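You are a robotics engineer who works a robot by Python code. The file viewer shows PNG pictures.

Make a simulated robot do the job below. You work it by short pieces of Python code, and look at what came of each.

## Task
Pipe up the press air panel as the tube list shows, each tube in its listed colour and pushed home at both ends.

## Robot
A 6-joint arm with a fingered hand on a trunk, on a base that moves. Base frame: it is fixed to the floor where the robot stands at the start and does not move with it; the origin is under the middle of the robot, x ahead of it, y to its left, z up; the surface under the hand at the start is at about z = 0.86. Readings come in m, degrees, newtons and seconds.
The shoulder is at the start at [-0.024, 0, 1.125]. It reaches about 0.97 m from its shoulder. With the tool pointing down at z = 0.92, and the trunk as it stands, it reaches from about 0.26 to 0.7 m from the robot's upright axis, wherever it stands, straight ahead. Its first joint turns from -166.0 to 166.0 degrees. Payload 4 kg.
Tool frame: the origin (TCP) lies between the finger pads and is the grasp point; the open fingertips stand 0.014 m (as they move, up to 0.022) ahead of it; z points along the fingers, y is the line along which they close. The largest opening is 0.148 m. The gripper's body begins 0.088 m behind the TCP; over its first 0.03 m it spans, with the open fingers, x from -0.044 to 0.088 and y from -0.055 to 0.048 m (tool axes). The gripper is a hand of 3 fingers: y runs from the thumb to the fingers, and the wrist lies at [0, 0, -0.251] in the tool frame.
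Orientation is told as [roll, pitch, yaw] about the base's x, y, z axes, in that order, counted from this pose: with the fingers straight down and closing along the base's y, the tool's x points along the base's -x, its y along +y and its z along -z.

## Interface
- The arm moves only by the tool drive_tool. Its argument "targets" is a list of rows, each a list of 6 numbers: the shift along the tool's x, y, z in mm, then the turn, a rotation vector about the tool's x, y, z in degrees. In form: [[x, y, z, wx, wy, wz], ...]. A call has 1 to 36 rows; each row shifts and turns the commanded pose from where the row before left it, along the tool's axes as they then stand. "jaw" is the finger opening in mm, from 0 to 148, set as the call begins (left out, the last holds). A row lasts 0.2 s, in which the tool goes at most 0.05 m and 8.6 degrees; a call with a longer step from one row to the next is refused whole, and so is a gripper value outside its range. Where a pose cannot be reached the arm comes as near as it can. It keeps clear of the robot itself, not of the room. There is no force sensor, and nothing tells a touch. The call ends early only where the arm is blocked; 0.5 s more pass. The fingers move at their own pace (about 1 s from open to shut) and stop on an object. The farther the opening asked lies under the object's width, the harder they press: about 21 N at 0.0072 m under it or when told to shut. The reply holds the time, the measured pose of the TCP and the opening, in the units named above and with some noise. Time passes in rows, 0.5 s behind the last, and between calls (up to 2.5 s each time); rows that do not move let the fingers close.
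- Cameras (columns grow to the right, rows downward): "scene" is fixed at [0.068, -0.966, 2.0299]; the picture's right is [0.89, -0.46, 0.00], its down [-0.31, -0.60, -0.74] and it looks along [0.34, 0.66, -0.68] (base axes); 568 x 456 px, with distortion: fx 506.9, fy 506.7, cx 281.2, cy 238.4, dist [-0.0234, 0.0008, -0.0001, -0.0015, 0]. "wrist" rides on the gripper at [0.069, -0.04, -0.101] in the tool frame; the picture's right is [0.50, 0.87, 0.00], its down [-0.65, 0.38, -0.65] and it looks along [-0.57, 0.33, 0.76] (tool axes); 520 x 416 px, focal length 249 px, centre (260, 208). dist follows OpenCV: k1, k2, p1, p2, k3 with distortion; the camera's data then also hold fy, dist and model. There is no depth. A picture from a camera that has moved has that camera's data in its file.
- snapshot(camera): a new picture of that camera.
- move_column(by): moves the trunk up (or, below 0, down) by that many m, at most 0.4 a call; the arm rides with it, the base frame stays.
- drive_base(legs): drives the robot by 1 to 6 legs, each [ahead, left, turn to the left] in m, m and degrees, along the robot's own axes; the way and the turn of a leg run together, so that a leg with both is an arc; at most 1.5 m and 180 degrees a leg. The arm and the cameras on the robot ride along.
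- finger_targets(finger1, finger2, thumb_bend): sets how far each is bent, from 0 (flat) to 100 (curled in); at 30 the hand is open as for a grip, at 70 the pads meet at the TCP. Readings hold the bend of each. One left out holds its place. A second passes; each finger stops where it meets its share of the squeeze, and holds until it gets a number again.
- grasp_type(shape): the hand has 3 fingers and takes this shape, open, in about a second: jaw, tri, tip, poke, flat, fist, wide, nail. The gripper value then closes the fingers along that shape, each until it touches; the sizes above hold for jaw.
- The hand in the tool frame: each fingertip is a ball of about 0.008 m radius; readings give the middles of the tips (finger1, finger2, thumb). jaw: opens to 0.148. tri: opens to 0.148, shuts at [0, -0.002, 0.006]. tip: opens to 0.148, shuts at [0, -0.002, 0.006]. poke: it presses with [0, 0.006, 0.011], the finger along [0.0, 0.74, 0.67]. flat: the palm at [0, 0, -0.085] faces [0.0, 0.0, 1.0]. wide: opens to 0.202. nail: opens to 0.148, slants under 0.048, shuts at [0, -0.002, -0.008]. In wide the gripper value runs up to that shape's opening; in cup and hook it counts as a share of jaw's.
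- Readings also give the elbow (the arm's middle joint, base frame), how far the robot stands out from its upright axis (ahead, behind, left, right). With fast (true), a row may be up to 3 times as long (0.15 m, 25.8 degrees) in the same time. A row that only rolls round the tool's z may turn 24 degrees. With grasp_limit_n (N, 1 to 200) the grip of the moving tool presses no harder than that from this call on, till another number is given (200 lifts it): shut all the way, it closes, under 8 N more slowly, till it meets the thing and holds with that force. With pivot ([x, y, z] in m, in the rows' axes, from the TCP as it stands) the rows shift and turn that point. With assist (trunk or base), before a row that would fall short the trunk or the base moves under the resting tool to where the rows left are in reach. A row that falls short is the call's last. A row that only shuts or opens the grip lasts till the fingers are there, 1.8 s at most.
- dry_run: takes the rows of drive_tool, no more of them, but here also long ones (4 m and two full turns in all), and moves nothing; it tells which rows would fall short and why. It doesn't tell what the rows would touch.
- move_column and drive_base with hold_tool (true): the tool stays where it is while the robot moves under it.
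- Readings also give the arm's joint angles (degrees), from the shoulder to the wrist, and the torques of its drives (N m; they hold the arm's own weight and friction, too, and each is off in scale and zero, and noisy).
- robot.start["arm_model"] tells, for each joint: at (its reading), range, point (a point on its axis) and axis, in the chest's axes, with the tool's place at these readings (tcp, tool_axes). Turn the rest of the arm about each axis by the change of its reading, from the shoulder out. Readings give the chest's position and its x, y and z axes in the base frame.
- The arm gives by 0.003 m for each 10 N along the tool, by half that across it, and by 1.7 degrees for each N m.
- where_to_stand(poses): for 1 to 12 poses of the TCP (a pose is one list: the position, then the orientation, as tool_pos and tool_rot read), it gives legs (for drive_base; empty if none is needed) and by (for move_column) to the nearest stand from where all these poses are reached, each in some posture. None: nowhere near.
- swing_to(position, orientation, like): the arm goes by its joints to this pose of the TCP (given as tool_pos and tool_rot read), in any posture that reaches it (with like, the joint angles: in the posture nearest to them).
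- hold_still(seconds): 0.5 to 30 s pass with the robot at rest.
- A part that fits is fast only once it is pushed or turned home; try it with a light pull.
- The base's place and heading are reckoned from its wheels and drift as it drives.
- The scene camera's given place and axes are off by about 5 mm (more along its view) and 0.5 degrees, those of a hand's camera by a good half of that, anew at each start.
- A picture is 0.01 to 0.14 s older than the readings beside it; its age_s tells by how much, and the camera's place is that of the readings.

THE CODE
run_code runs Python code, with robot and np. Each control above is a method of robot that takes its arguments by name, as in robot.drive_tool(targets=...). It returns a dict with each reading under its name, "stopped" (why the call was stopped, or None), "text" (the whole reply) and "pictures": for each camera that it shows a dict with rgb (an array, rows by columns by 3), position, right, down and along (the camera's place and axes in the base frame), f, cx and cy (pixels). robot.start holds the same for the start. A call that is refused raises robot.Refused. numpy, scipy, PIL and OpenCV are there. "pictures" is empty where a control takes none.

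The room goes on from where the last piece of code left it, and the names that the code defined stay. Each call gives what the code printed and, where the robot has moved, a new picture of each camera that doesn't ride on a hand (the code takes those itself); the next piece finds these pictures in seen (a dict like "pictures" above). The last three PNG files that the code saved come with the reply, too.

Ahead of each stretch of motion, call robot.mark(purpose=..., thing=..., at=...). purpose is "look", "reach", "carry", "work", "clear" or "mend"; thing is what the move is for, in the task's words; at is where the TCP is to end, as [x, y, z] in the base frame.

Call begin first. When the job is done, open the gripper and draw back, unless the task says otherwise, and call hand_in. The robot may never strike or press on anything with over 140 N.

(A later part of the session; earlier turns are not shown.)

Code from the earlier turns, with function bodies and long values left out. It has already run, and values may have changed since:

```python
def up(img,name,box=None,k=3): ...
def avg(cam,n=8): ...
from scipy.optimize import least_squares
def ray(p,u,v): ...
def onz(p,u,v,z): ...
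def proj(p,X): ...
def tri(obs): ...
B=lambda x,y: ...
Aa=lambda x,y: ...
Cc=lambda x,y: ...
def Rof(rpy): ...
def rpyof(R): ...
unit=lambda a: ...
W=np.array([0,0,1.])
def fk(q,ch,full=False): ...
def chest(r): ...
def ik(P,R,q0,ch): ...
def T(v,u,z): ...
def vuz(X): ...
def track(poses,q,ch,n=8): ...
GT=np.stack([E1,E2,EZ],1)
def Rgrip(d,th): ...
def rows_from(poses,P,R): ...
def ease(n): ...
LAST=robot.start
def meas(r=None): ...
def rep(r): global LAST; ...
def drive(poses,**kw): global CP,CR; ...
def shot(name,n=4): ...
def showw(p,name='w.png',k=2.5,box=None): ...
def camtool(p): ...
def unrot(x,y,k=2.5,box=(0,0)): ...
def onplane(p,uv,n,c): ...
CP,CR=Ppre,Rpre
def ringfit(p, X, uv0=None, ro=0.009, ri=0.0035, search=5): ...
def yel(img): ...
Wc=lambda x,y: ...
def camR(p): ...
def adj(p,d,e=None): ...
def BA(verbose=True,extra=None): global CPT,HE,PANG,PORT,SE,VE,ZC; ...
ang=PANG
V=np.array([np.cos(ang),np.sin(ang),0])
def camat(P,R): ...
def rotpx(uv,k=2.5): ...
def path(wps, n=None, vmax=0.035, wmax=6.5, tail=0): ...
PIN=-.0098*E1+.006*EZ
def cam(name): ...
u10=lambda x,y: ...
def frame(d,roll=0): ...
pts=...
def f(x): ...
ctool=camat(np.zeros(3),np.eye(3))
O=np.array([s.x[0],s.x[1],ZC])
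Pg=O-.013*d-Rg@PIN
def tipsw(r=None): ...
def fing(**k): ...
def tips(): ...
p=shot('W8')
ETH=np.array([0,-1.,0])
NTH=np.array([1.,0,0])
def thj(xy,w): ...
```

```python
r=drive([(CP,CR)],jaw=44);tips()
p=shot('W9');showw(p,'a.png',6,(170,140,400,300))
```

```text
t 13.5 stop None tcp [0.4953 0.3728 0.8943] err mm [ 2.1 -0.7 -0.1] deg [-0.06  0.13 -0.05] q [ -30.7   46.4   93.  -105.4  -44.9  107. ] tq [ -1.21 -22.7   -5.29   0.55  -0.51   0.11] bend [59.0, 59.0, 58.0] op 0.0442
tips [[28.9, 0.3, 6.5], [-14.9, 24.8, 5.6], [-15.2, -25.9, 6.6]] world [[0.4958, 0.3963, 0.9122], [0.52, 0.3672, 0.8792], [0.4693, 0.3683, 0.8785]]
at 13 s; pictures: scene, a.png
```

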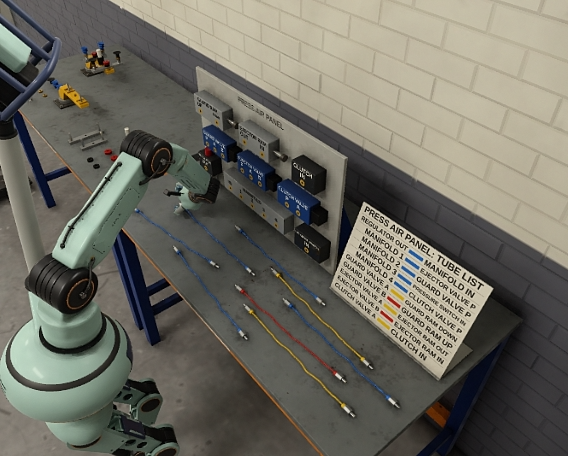

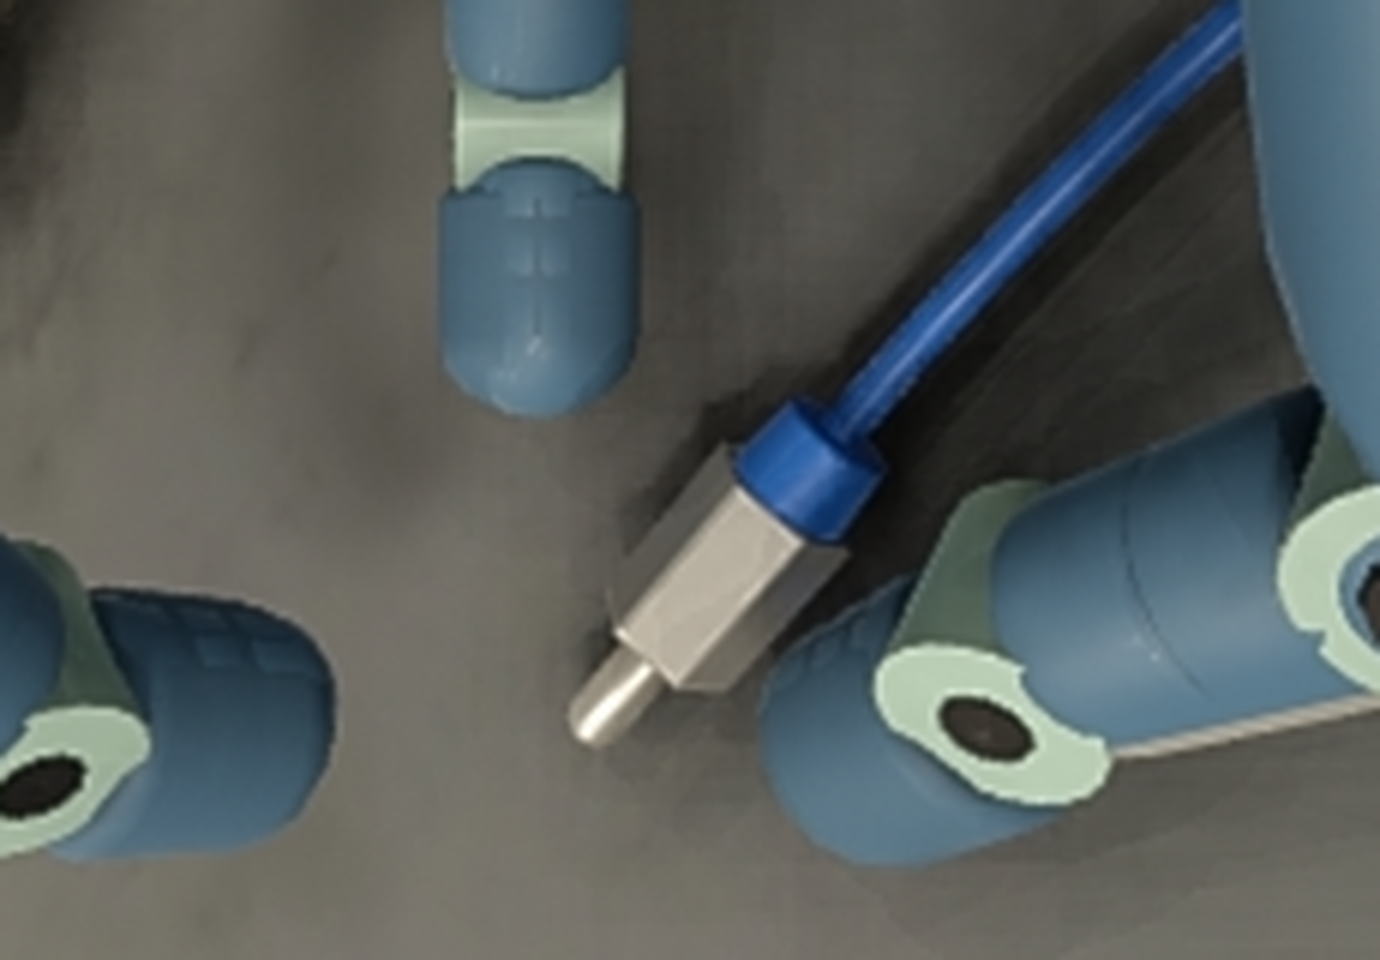

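```python
u6=lambda x,y:np.array(unrot(x,y,6,(170,140)))
pts9=[(1,-.5,.866,(738,484)),(1,.5,.866,(808,538)),(0,-.5,.866,(615,630)),(0,.5,.866,(676,686)),(1,-1,0,(728,443)),(0,1,0,(727,690)),(1,1,0,(850,550)),(0,-1,0,(608,578))]
def fitpts(views,x0,fixz=None):
    def f(x):
        F=frame([np.cos(x[3]),np.sin(x[3]),0],x[6]);O=np.array([x[0],x[1],fixz or x[2]])
        return np.r_[np.concatenate([proj(c,O+F@np.array([-k*x[5],a*x[4],b*x[4]]))[0]-uf(*xy) for c,uf,pp_ in views for k,a,b,xy in pp_]),(x[2]-ZC)*10]
    s=least_squares(f,x0,x_scale=.001);return s
x0=[*O,1.774,.0076,.0196,-.47]
for vs,z in(([(cam('W3'),u10,pts)],ZC),([(cam('W9'),u6,pts9)],ZC),([(cam('W3'),u10,pts),(cam('W9'),u6,pts9)],None)):
    s_=fitpts(vs,x0,z);print(vuz(s_.x[:3]),np.degrees(s_.x[3]-ang),s_.x[4:6],np.degrees(s_.x[6]),np.abs(s_.fun).max())
for t in LAST['fingertips']:
    uv=proj(ctool,np.array(t))[0];print((rotpx(uv,1)-[170,140])*6,.008*249*6/((np.array(t)-ctool['position'])@ctool['along']))
```

```text
[0.4928 0.383  0.8709] 89.4901289122978 [0.0076 0.0196] -27.12661094448471 0.4470937611912973
[0.4918 0.3825 0.8709] 88.92050905221511 [0.0077 0.0191] -26.11608129488111 0.628711540373871
[0.4935 0.3841 0.8684] 89.02182400305821 [0.0079 0.0197] -26.20687966206573 1.3256013424900743
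[241.7286 711.2011] 96.51471833169734
[548.8895 329.6417] 78.84995140929567
[860.8342 717.9393] 96.78869509739305
at 13 s; pictures: none, as the robot has not moved
```

```python
O=s_.x[:3].copy();O[2]=ZC;O=(O+fitpts([(cam('W9'),u6,pts9)],x0,ZC).x[:3]*[1,1,0]+[0,0,ZC])/2;d=np.array([np.cos(s_.x[3]),np.sin(s_.x[3]),0]);print(vuz(O))
robot.mark(purpose='reach',thing='blue tube for REGULATOR OUT - MANIFOLD IN',at=[float(x) for x in Pg])
r=fing(finger1=88,finger2=61,thumb_bend=61)
Pg=O-.013*d-CR@PIN;Pg[2]=.8915
dP=Pg-meas()[0];print(vuz(dP))
r=drive([(CP+dP*.5,CR),(CP+dP,CR)]);tips()
p=shot('W10');showw(p,'a.png',6,(170,140,400,300))
```

```text
[0.4926 0.3833 0.8709]
t 14.7 stop None tcp [0.4953 0.3728 0.8943] err mm [ 2.1 -0.7 -0.1] deg [-0.11  0.19  0.22] q [ -30.7   46.4   93.  -105.4  -44.9  107. ] tq [ -1.56 -22.42  -5.12   0.54  -0.53   0.14] bend [82.0, 61.0, 61.0] op 0.0148
tips [[-8.4, 0.0, -14.0], [-12.2, 21.9, 6.9], [-12.8, -21.8, 5.8]] world [[0.4952, 0.3566, 0.8969], [0.5172, 0.3701, 0.8805], [0.4734, 0.3691, 0.8808]]
[-0.0029 -0.0008 -0.0028]
t 15.6 stop None tcp [0.4915 0.3719 0.8913] err mm [ 1.2 -0.7 -0.3] deg [-0.11  0.19  0.22] q [ -30.6   46.5   93.4 -104.9  -44.8  106.3] tq [ -1.59 -22.66  -5.01   0.5   -0.53   0.19] bend [88.0, 61.0, 62.0] op 0.0172
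tips [[-16.3, 0.1, -21.8], [-12.2, 21.9, 6.9], [-10.1, -18.2, 3.7]] world [[0.4915, 0.3447, 0.8928], [0.5134, 0.3693, 0.8775], [0.4733, 0.3684, 0.8813]]
at 16 s; pictures: scene, a.png
```

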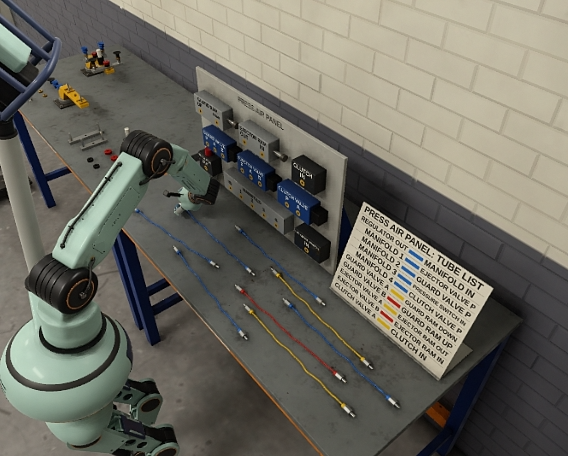

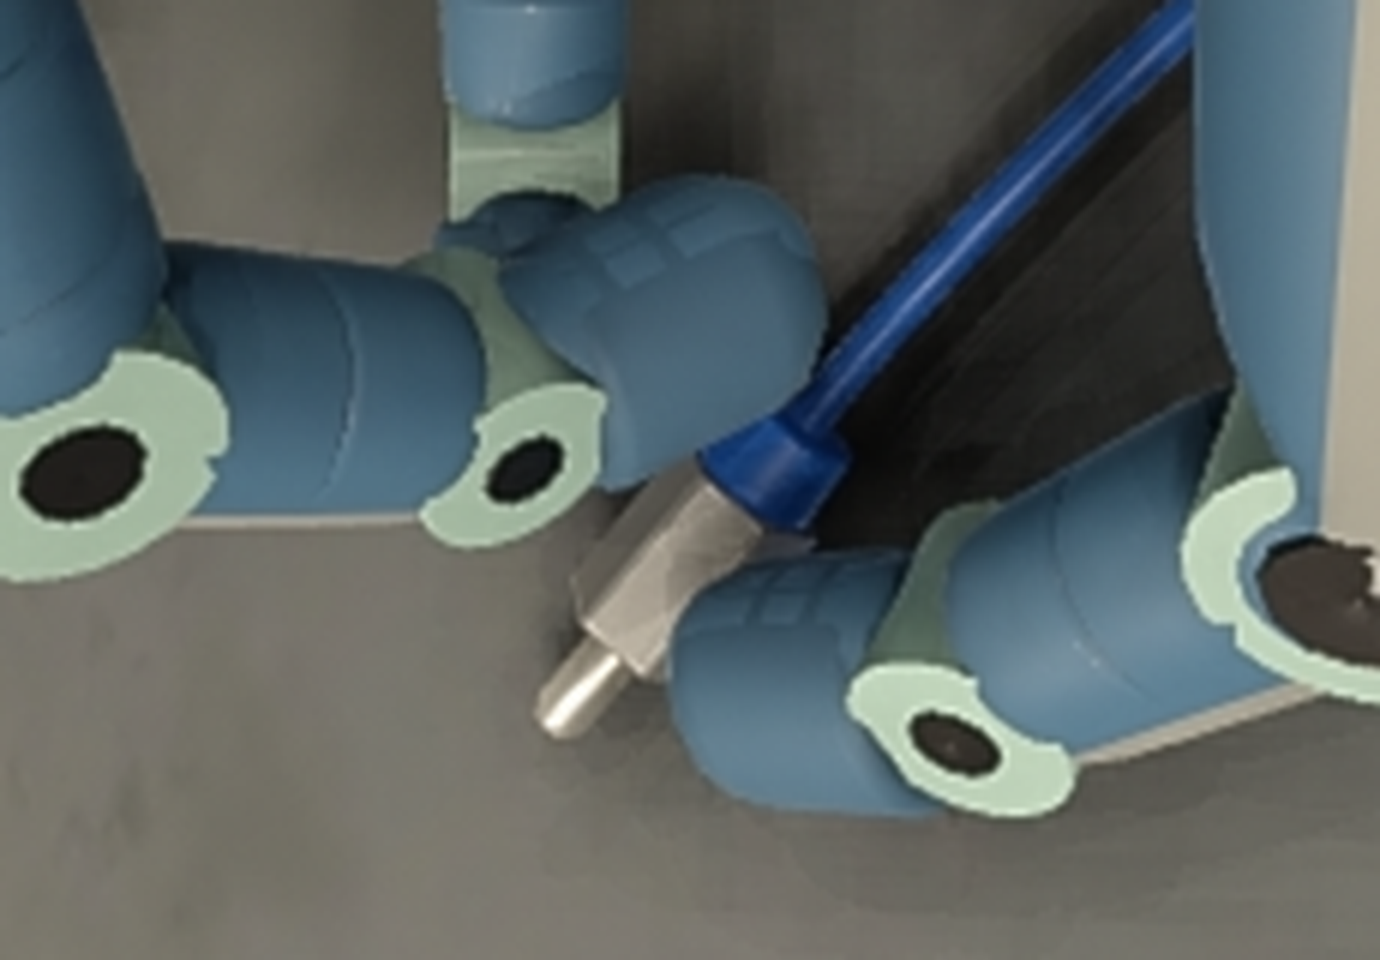

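```python
r=fing(finger1=82)
```

```text
t 16.5 stop None tcp [0.4915 0.3719 0.8913] err mm [ 1.2 -0.7 -0.3] deg [-0.11  0.19  0.12] q [ -30.6   46.5   93.4 -104.9  -44.8  106.3] tq [ -1.34 -22.52  -5.08   0.54  -0.51   0.12] bend [82.0, 61.0, 62.0] op 0.0029
tips [[-9.9, 0.1, -11.9], [-12.2, 21.9, 6.9], [-8.3, -13.2, -0.5]] world [[0.4915, 0.3565, 0.8914], [0.5134, 0.3692, 0.8775], [0.4783, 0.3663, 0.8853]]
at 17 s; pictures: scene
```

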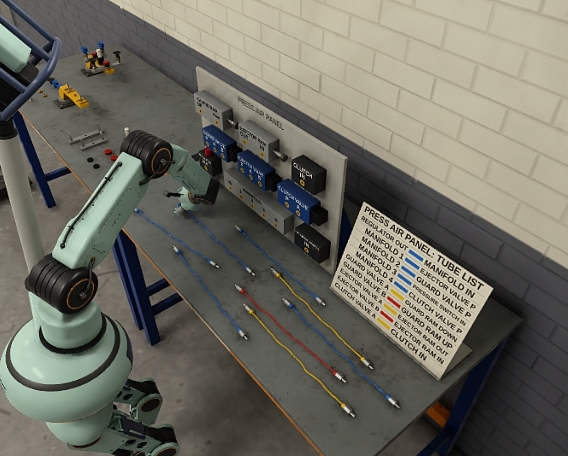

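```python
r=drive([(CP+.003*W,CR)],jaw=33);tips()
r=fing(finger1=81)
r=drive([(CP-.002*W,CR),(CP-.004*W,CR),(CP-.005*W,CR)]);tips()
p=shot('W11');showw(p,'a.png',6,(170,140,400,300))
```

```text
t 17.2 stop None tcp [0.4902 0.3737 0.8951] err mm [-0.2  1.   0.5] deg [-0.09  0.31  0.18] q [ -30.8   46.    93.6 -105.   -44.8  106.7] tq [ -1.49 -20.11  -4.12  -0.1   -0.29   0.04] bend [62.0, 62.0, 39.0] op 0.0763
tips [[23.7, 0.3, 5.8], [-12.4, 20.5, 5.3], [-29.4, -51.1, 6.0]] world [[0.4906, 0.3934, 0.9095], [0.5106, 0.3696, 0.8821], [0.4388, 0.3596, 0.869]]
t 18.4 stop None tcp [0.4909 0.3747 0.894 ] err mm [ 0.6  2.1 -0.6] deg [-0.11  0.19  0.12] q [ -30.8   46.1   93.7 -104.9  -44.7  106.4] tq [ -1.69 -22.07  -5.1    0.49  -0.56   0.14] bend [80.0, 61.0, 47.0] op 0.0336
tips [[-8.6, -0.2, -9.0], [-12.4, 20.5, 5.3], [-24.9, -43.8, 5.9]] world [[0.4906, 0.3623, 0.8932], [0.5114, 0.3707, 0.881], [0.447, 0.3635, 0.8713]]
t 19.4 stop None tcp [0.4892 0.3724 0.8915] err mm [-1.2 -0.2  1.9] deg [-0.01  0.38  0.08] q [ -30.6   46.4   93.8 -104.7  -44.9  106.1] tq [ -1.08 -19.36  -3.97   0.12   0.79  -0.11] bend [81.0, 61.0, 48.0] op 0.0318
tips [[-9.8, -0.2, -10.6], [-12.4, 20.5, 5.3], [-25.5, -42.1, 5.8]] world [[0.4889, 0.358, 0.8908], [0.5096, 0.3684, 0.8785], [0.4468, 0.3608, 0.8685]]
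at 19 s; pictures: scene, a.png
```

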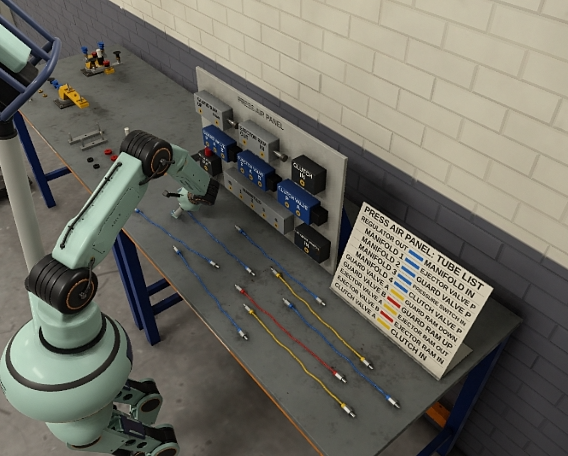

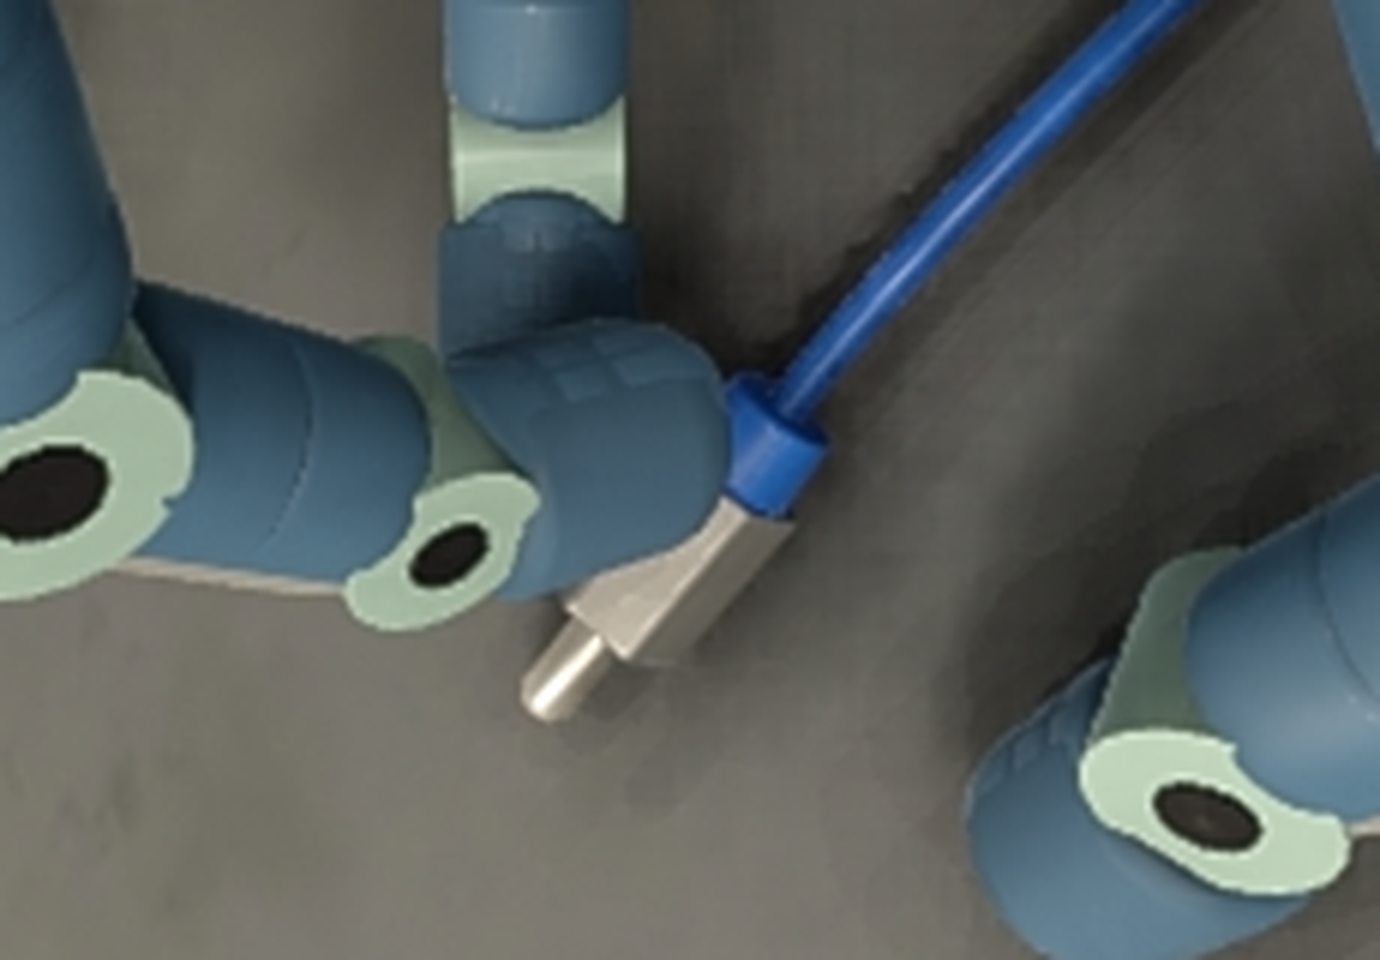

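```python
ZC=0.868
r=drive([(CP+.003*W,CR)]);tips()
r=fing(finger2=62.5,thumb_bend=62.5)
O=s_.x[:3].copy();O[2]=ZC
Pg=O-.013*d-CR@PIN;Pg[2]=.8825
dP=Pg-meas()[0];print(vuz(dP))
r=drive([(CP+dP*[1,1,.3],CR),(CP+dP*[1,1,.7],CR),(CP+dP,CR)]);tips()
p=shot('W12');showw(p,'a.png',6,(170,140,400,300))
```

```text
t 19.8 stop None tcp [0.4909 0.3727 0.8934] err mm [0.5 0.  0.8] deg [-0.14  0.07  0.15] q [ -30.7   46.2   94.  -104.5  -44.6  105.8] tq [ -1.73 -22.6   -4.51   0.48  -0.38   0.1 ] bend [81.0, 61.0, 47.0] op 0.033
tips [[-9.8, -0.2, -10.6], [-12.4, 20.5, 5.3], [-25.5, -42.1, 5.8]] world [[0.4906, 0.3583, 0.8927], [0.5114, 0.3686, 0.8805], [0.4487, 0.361, 0.8702]]
t 20.6 stop None tcp [0.4908 0.3729 0.8935] err mm [0.5 0.2 0.9] deg [ 0.06 -0.16  0.08] q [ -30.7   46.1   94.1 -104.1  -44.5  105.3] tq [ -1.42 -22.44  -5.04   0.53  -0.54   0.09] bend [81.0, 62.0, 62.0] op 0.0106
tips [[-9.8, -0.2, -10.6], [-11.1, 19.7, 6.0], [-11.1, -19.7, 6.3]] world [[0.4905, 0.3585, 0.8928], [0.5105, 0.3702, 0.8812], [0.4712, 0.3707, 0.8809]]
[ 0.0024 -0.0001 -0.011 ]
t 21.7 stop None tcp [0.4933 0.3738 0.8825] err mm [0.5 1.2 0.9] deg [ 0.06 -0.16  0.08] q [ -30.7   47.6   93.2 -103.6  -44.4  104.6] tq [ -1.63 -20.3   -4.05   0.37  -0.05   0.09] bend [81.0, 62.0, 62.0] op 0.0102
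tips [[-8.0, 0.8, -11.0], [-11.1, 19.7, 6.0], [-11.1, -19.7, 6.3]] world [[0.494, 0.3603, 0.8835], [0.513, 0.3711, 0.8702], [0.4736, 0.3716, 0.8699]]
at 22 s; pictures: scene, a.png
```

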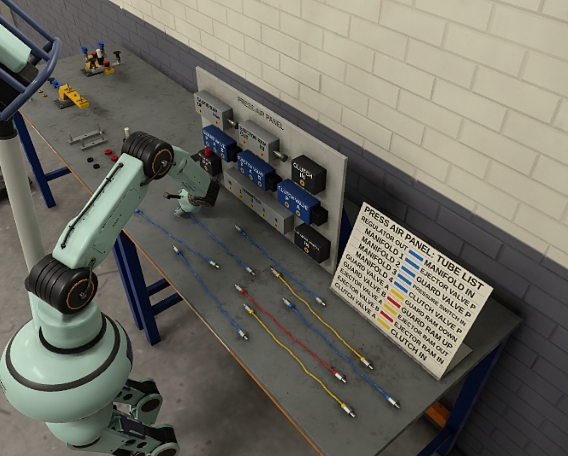

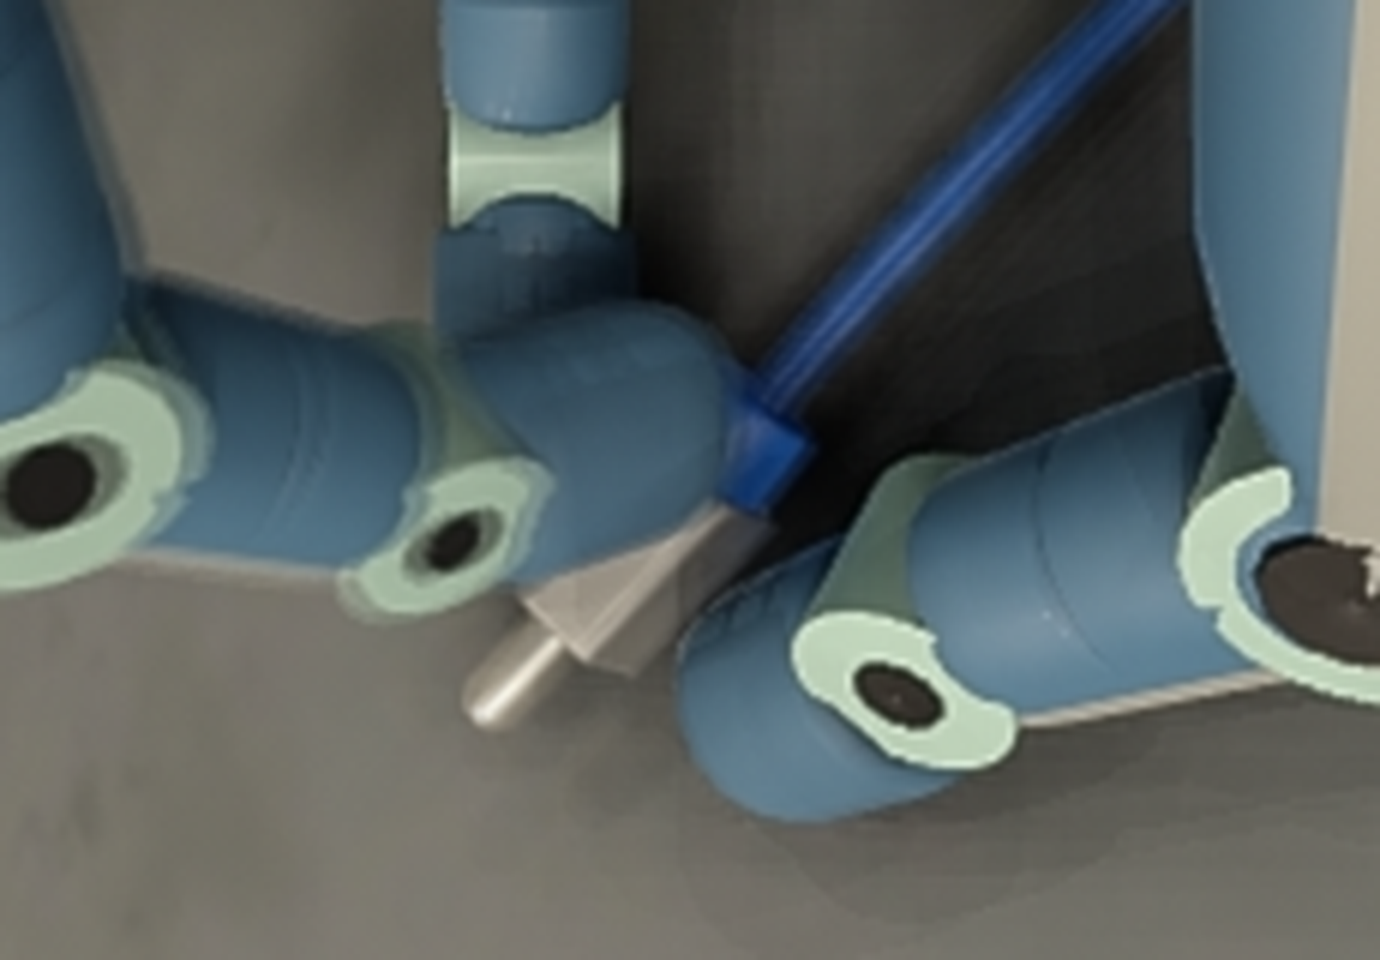

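```python
p=shot('W13',2);showw(p,'b.png',6,(170,140,400,300))
r=fing(finger1=83,finger2=70,thumb_bend=70)
p=shot('W14',2);showw(p,'a.png',6,(170,140,400,300))
```

```text
t 23.6 stop None tcp [0.4914 0.3738 0.8827] err mm [-1.4  1.2  1.1] deg [-0.02 -0.22  0.19] q [ -30.7   47.6   93.4 -103.4  -44.4  104.2] tq [ -0.63 -21.36  -4.24   0.42   0.08   0.12] bend [84.0, 60.0, 71.0] op 0.0082
tips [[-13.6, 0.0, -16.2], [-7.5, 21.9, 11.1], [-1.3, -3.0, 4.2]] world [[0.4913, 0.3526, 0.8827], [0.5134, 0.3774, 0.8699], [0.4885, 0.3762, 0.879]]
at 24 s; pictures: scene, b.png, a.png
```

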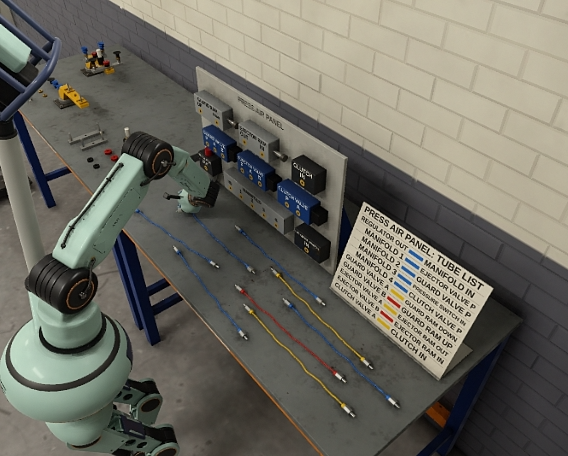

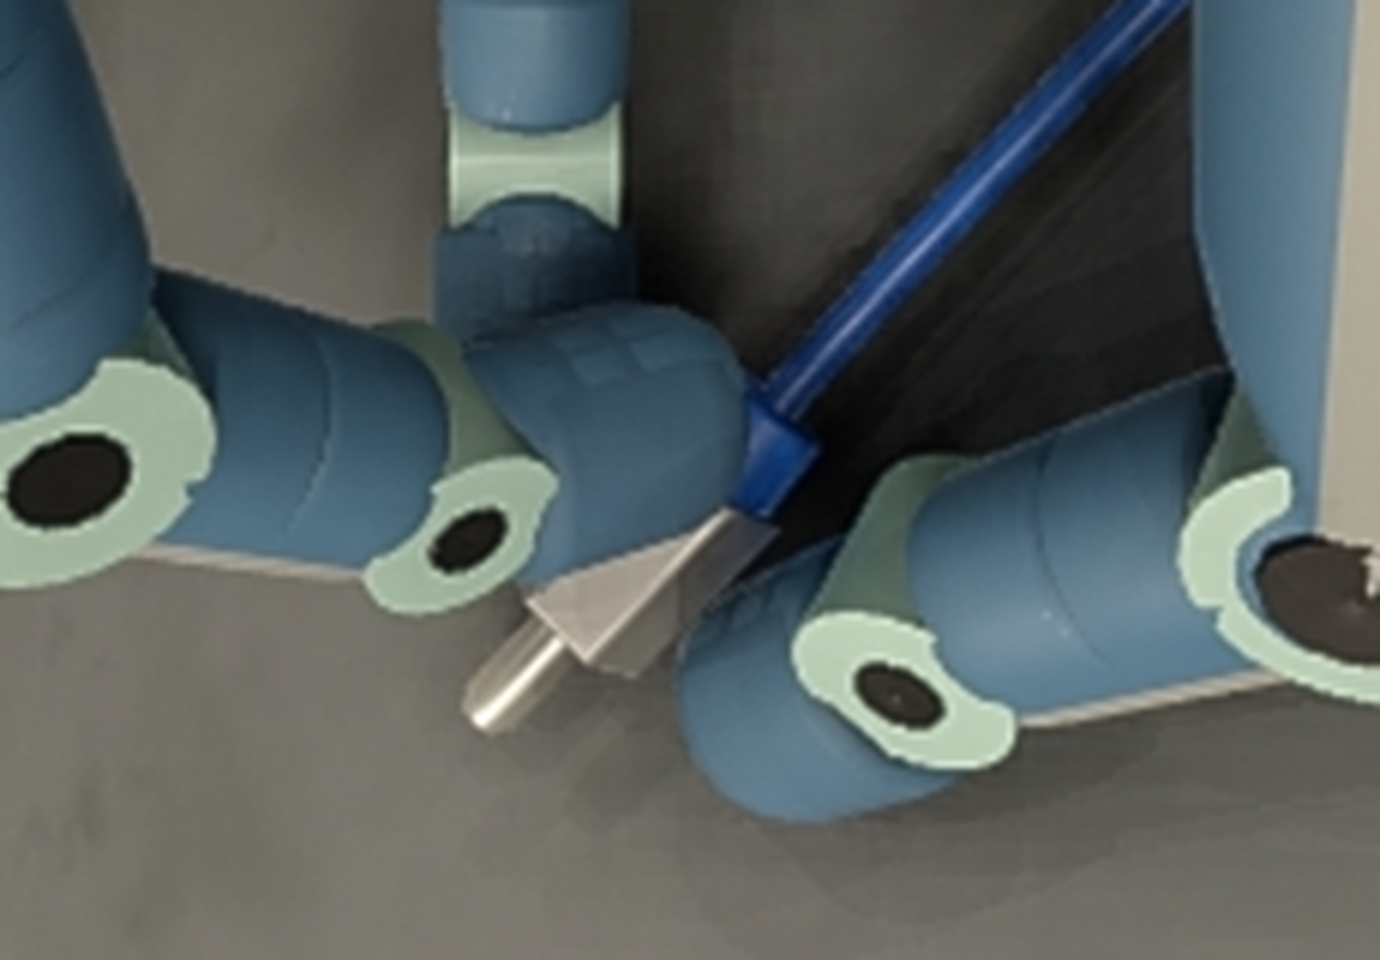

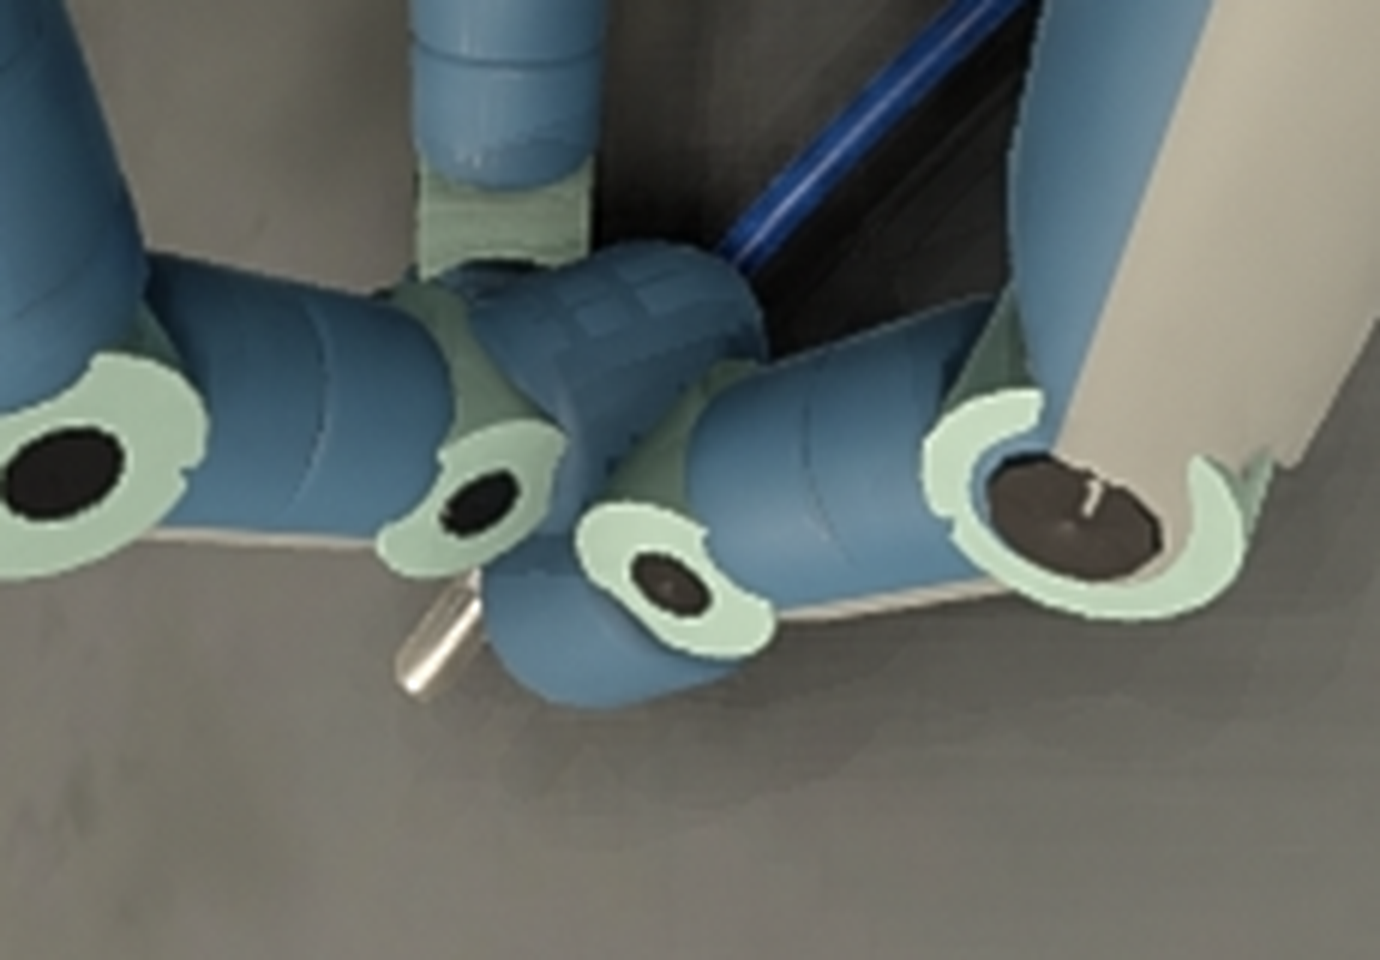

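```python
robot.mark(purpose='carry',thing='blue tube for REGULATOR OUT - MANIFOLD IN',at=[float(x) for x in PORT['RO']-.02*V])
r=drive([(CP+.004*W,CR),(CP+.009*W,CR),(CP+.015*W,CR)]);tips()
p=shot('W15',2);showw(p,'a.png',6,(170,140,400,300))
```

```text
t 24.5 stop None tcp [0.4935 0.3726 0.8962] err mm [ 0.7  0.1 -0.4] deg [ 0.01 -0.1   0.15] q [ -30.8   46.    93.6 -104.7  -44.7  106.2] tq [ -1.6  -21.72  -5.02   0.46  -0.59   0.16] bend [84.0, 59.0, 72.0] op 0.0079
tips [[-12.6, 1.6, -15.6], [-13.2, 20.5, 12.1], [-1.8, -2.4, 2.6]] world [[0.495, 0.3526, 0.8966], [0.514, 0.3733, 0.8783], [0.4911, 0.3735, 0.8931]]
at 25 s; pictures: scene, a.png
```

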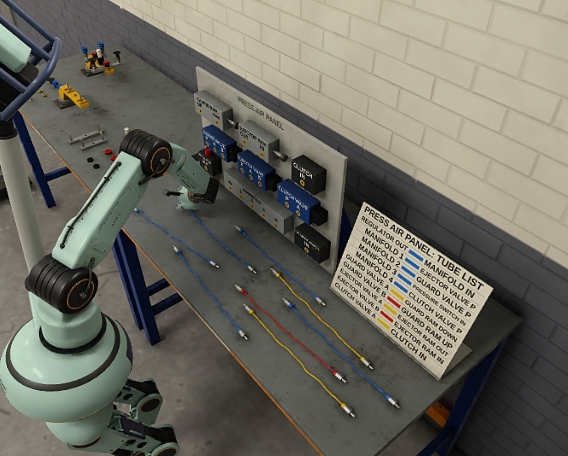

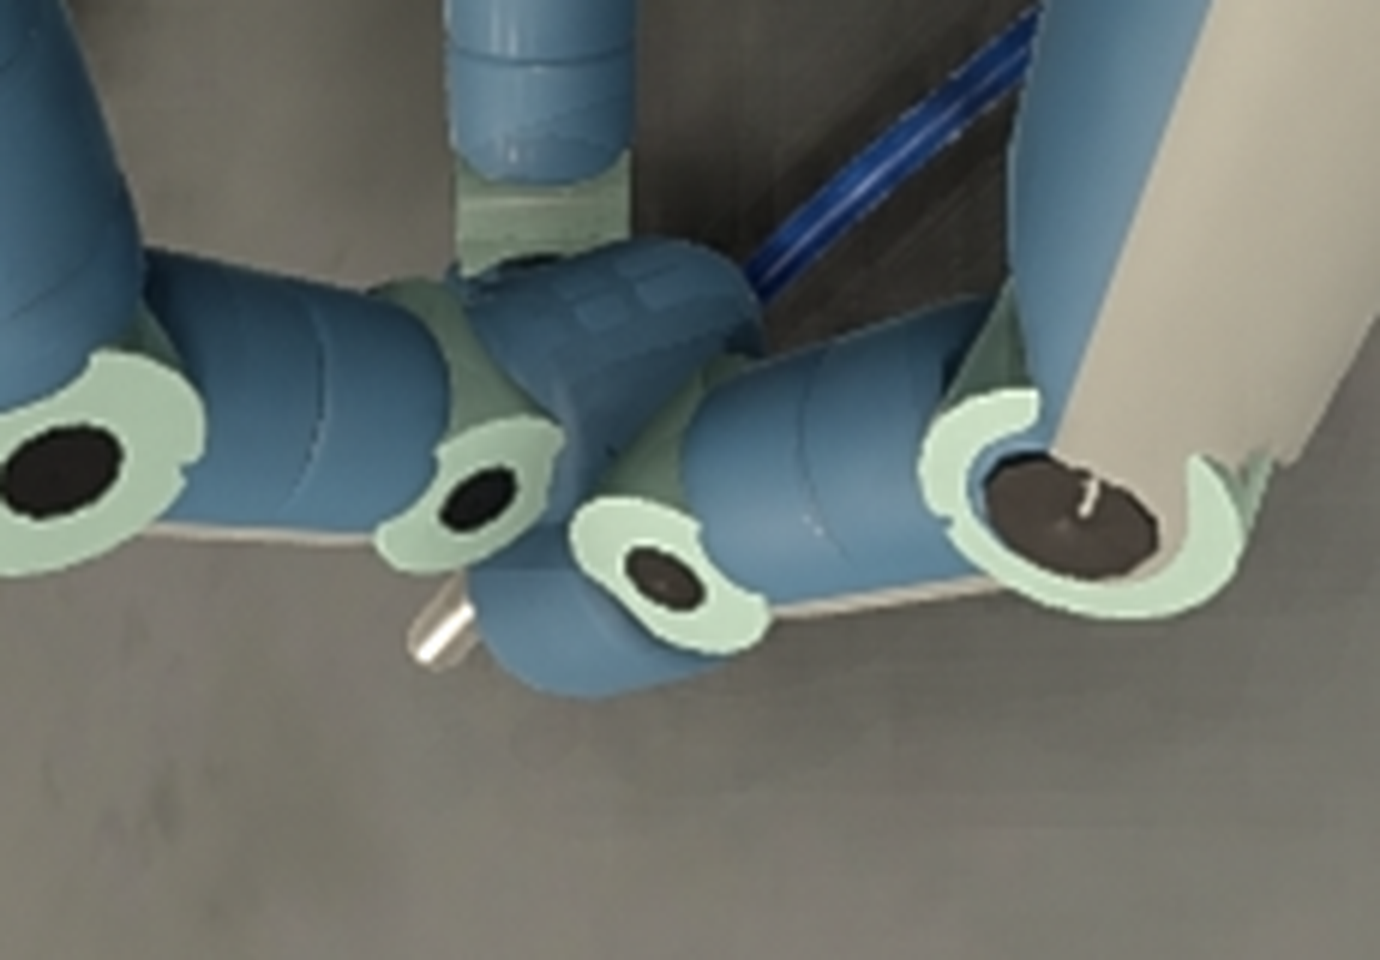

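```python
r=fing(finger1=96)
r=drive([(CP+.004*W,CR),(CP+.010*W,CR),(CP+.02*W,CR),(CP+.03*W,CR)]);tips()
p=shot('W16',3);showw(p,'a.png',6,(170,140,400,300));showw(p)
```

```text
t 25.8 stop None tcp [0.4934 0.3728 0.8957] err mm [ 0.6  0.2 -0.9] deg [ 0.01 -0.1   0.15] q [ -30.8   46.    93.6 -104.7  -44.7  106.2] tq [ -1.62 -22.59  -4.86   0.56  -0.53   0.11] bend [95.0, 68.0, 70.0] op 0.0308
tips [[-20.3, 0.9, -36.7], [-8.0, 6.3, 8.4], [-5.3, -7.9, 5.3]] world [[0.4939, 0.3316, 0.9037], [0.4997, 0.374, 0.8842], [0.4854, 0.3735, 0.8882]]
t 27.1 stop None tcp [0.4941 0.3742 0.9263] err mm [ 1.3  1.6 -0.3] deg [ 0.01 -0.1   0.15] q [ -31.    42.6   94.  -107.5  -45.4  110.4] tq [ -1.2  -21.69  -5.58   0.53  -0.57   0.12] bend [96.0, 68.0, 71.0] op 0.0281
tips [[-21.5, -0.2, -38.2], [-7.0, 7.1, 8.0], [-2.5, -4.0, 0.9]] world [[0.4936, 0.3311, 0.9344], [0.5011, 0.3757, 0.9158], [0.4901, 0.3733, 0.9238]]
at 27 s; pictures: scene, a.png, w.png
```

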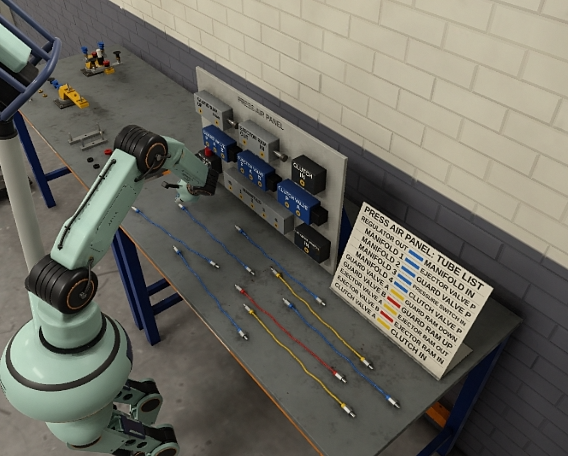

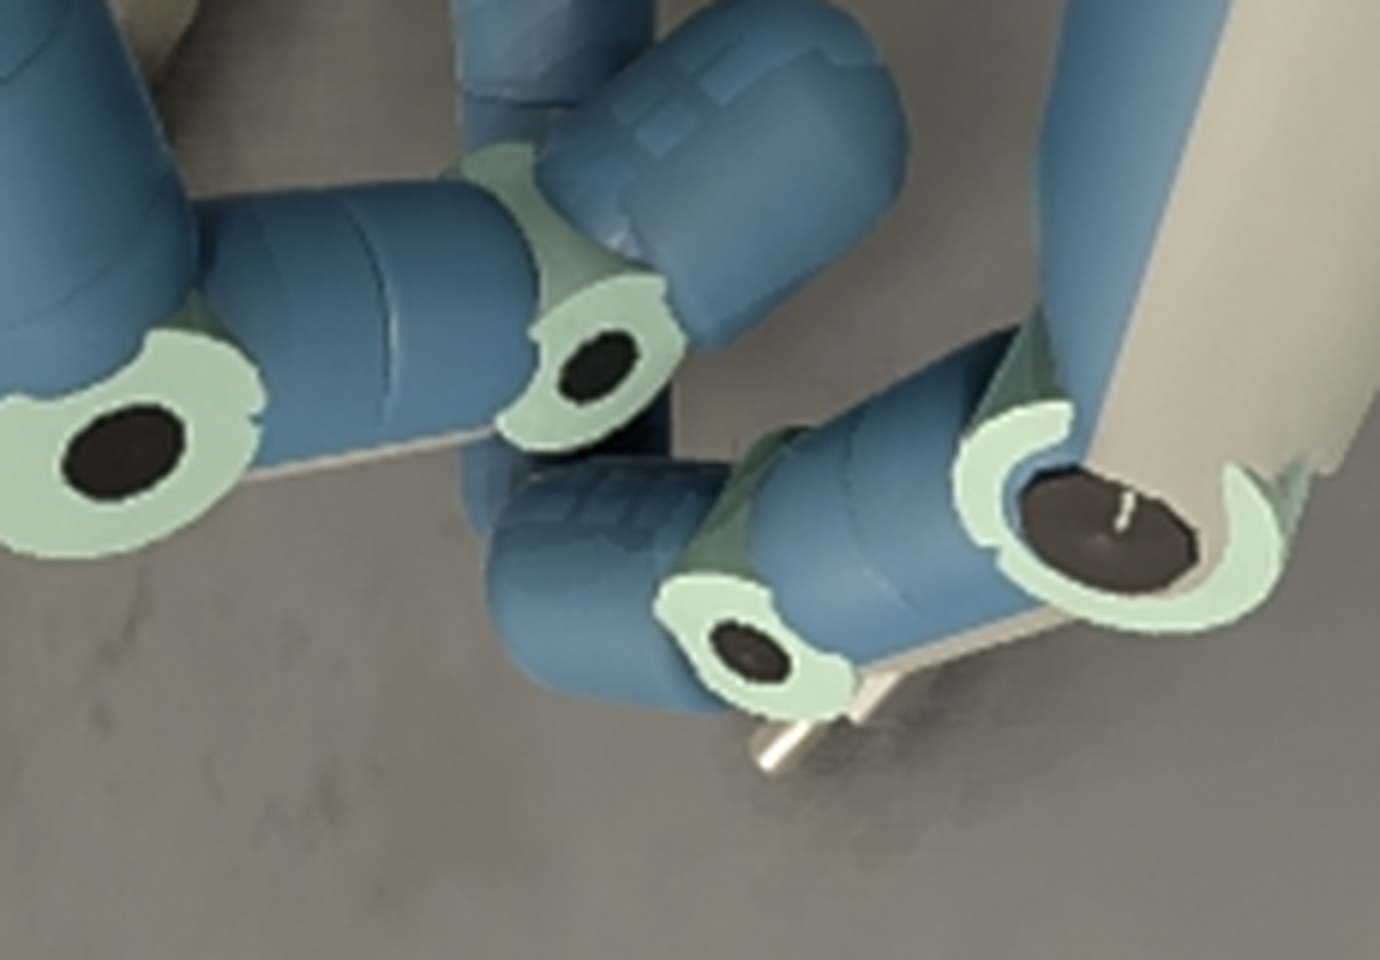

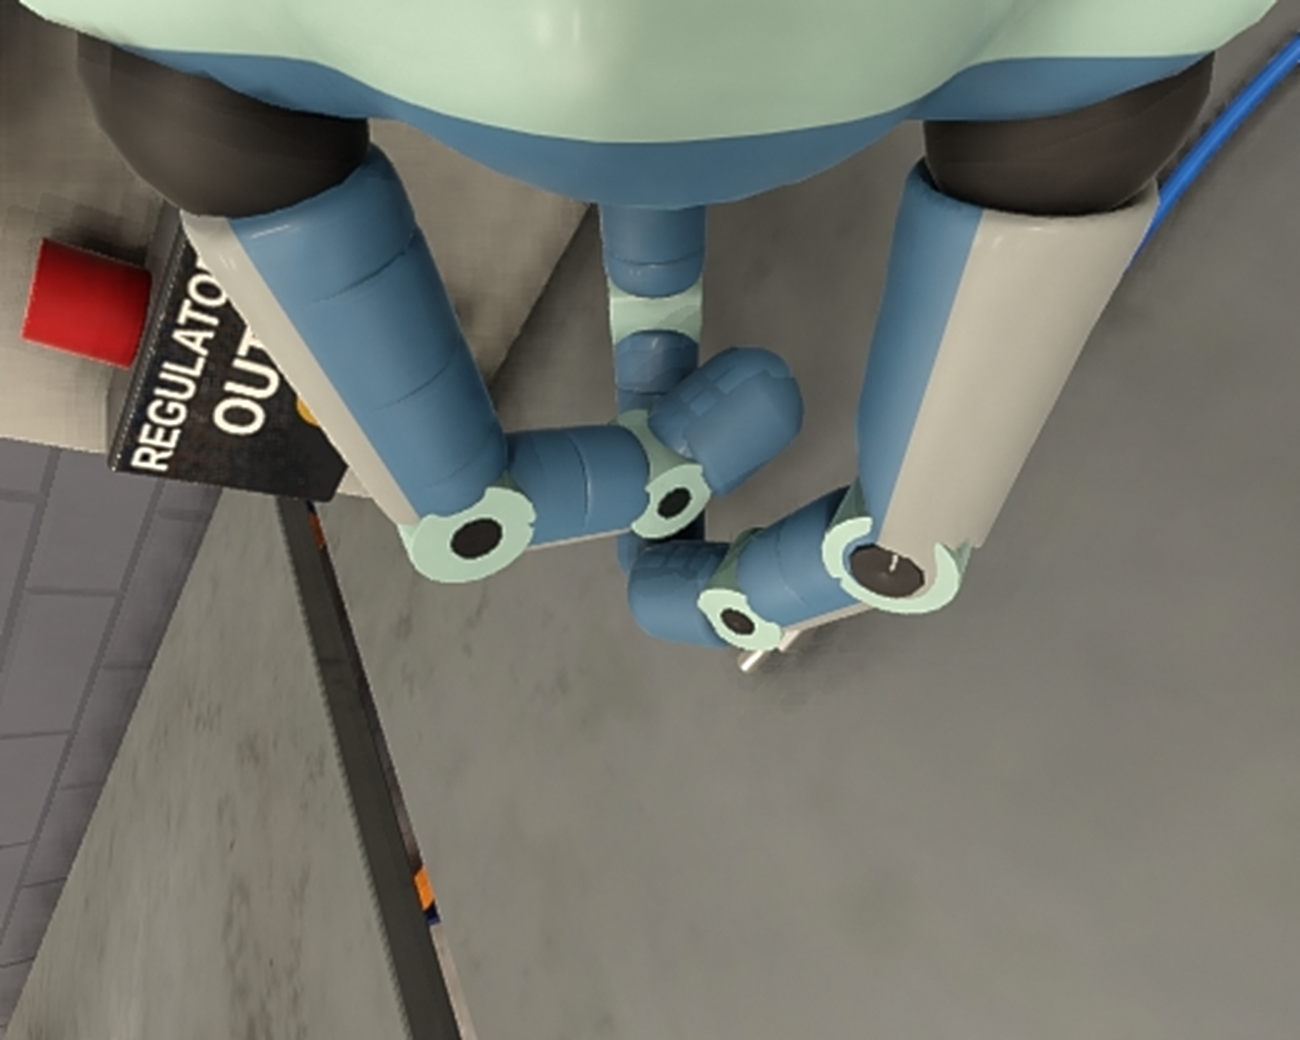

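```python
robot.mark(purpose='mend',thing='blue tube for REGULATOR OUT - MANIFOLD IN',at=[float(x) for x in Pg])
r=drive(path([(CP-.02*d-.012*W,CR,6)],n=7,tail=1),jaw=36);tips()
p=shot('W17',3);showw(p,'a.png',6,(170,140,400,300))
r=fing(finger1=94)
r=fing(finger2=62,thumb_bend=62)
r=robot.hold_still(seconds=1);rep(r);tips()
p=shot('W18',2);showw(p,'b.png',6,(170,140,400,300))
```

```text
t 28.7 stop None tcp [0.4923 0.3521 0.9142] err mm [-0.2 -0.4 -0.4] deg [ 0.01 -0.1   0.15] q [ -28.7   43.    95.8 -106.8  -46.2  106.9] tq [ -1.43 -21.43  -5.19   0.49  -0.59   0.12] bend [60.0, 60.0, 60.0] op 0.0354
tips [[25.6, -0.1, 5.4], [-12.4, 21.8, 5.5], [-11.7, -21.7, 5.8]] world [[0.4923, 0.3727, 0.9303], [0.5141, 0.3482, 0.9012], [0.4706, 0.3492, 0.9015]]
t 30.0 stop None tcp [0.4921 0.3525 0.9142] err mm [-0.4 -0.1 -0.4] deg [ 0.01 -0.1   0.15] q [ -28.7   43.    95.7 -106.8  -46.2  106.9] tq [ -1.55 -21.78  -4.95   0.58  -0.53   0.15] bend [84.0, 60.0, 60.0] op 0.0157
tips [[-13.0, 0.0, -16.6], [-12.4, 21.8, 5.5], [-13.0, -21.3, 5.1]] world [[0.4919, 0.3314, 0.9149], [0.5139, 0.3486, 0.9012], [0.4708, 0.3482, 0.9009]]
t 31.3 stop None tcp [0.4921 0.3525 0.9142] err mm [-0.4 -0.1 -0.4] deg [ 0.01 -0.1   0.15] q [ -28.7   43.    95.7 -106.8  -46.2  106.9] tq [ -1.23 -21.9   -5.2    0.54  -0.53   0.1 ] bend [94.0, 62.0, 64.0] op 0.0241
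tips [[-19.6, 0.8, -33.8], [-11.2, 20.6, 6.2], [-8.5, -14.1, 1.0]] world [[0.4926, 0.314, 0.9209], [0.5126, 0.3499, 0.9017], [0.478, 0.3479, 0.9071]]
t 32.3 stop None tcp [0.4921 0.3525 0.9142] err mm [-0.4 -0.1 -0.4] deg [ 0.01 -0.1   0.15] q [ -28.7   43.    95.7 -106.8  -46.2  106.9] tq [ -1.19 -21.98  -5.1    0.55  -0.5    0.11] bend [94.0, 62.0, 63.0] op 0.0221
tips [[-19.6, 0.8, -33.8], [-11.2, 20.6, 6.2], [-7.4, -12.7, -2.6]] world [[0.4926, 0.314, 0.9209], [0.5126, 0.3499, 0.9017], [0.4793, 0.3458, 0.9102]]
at 32 s; pictures: scene, a.png, b.png
```

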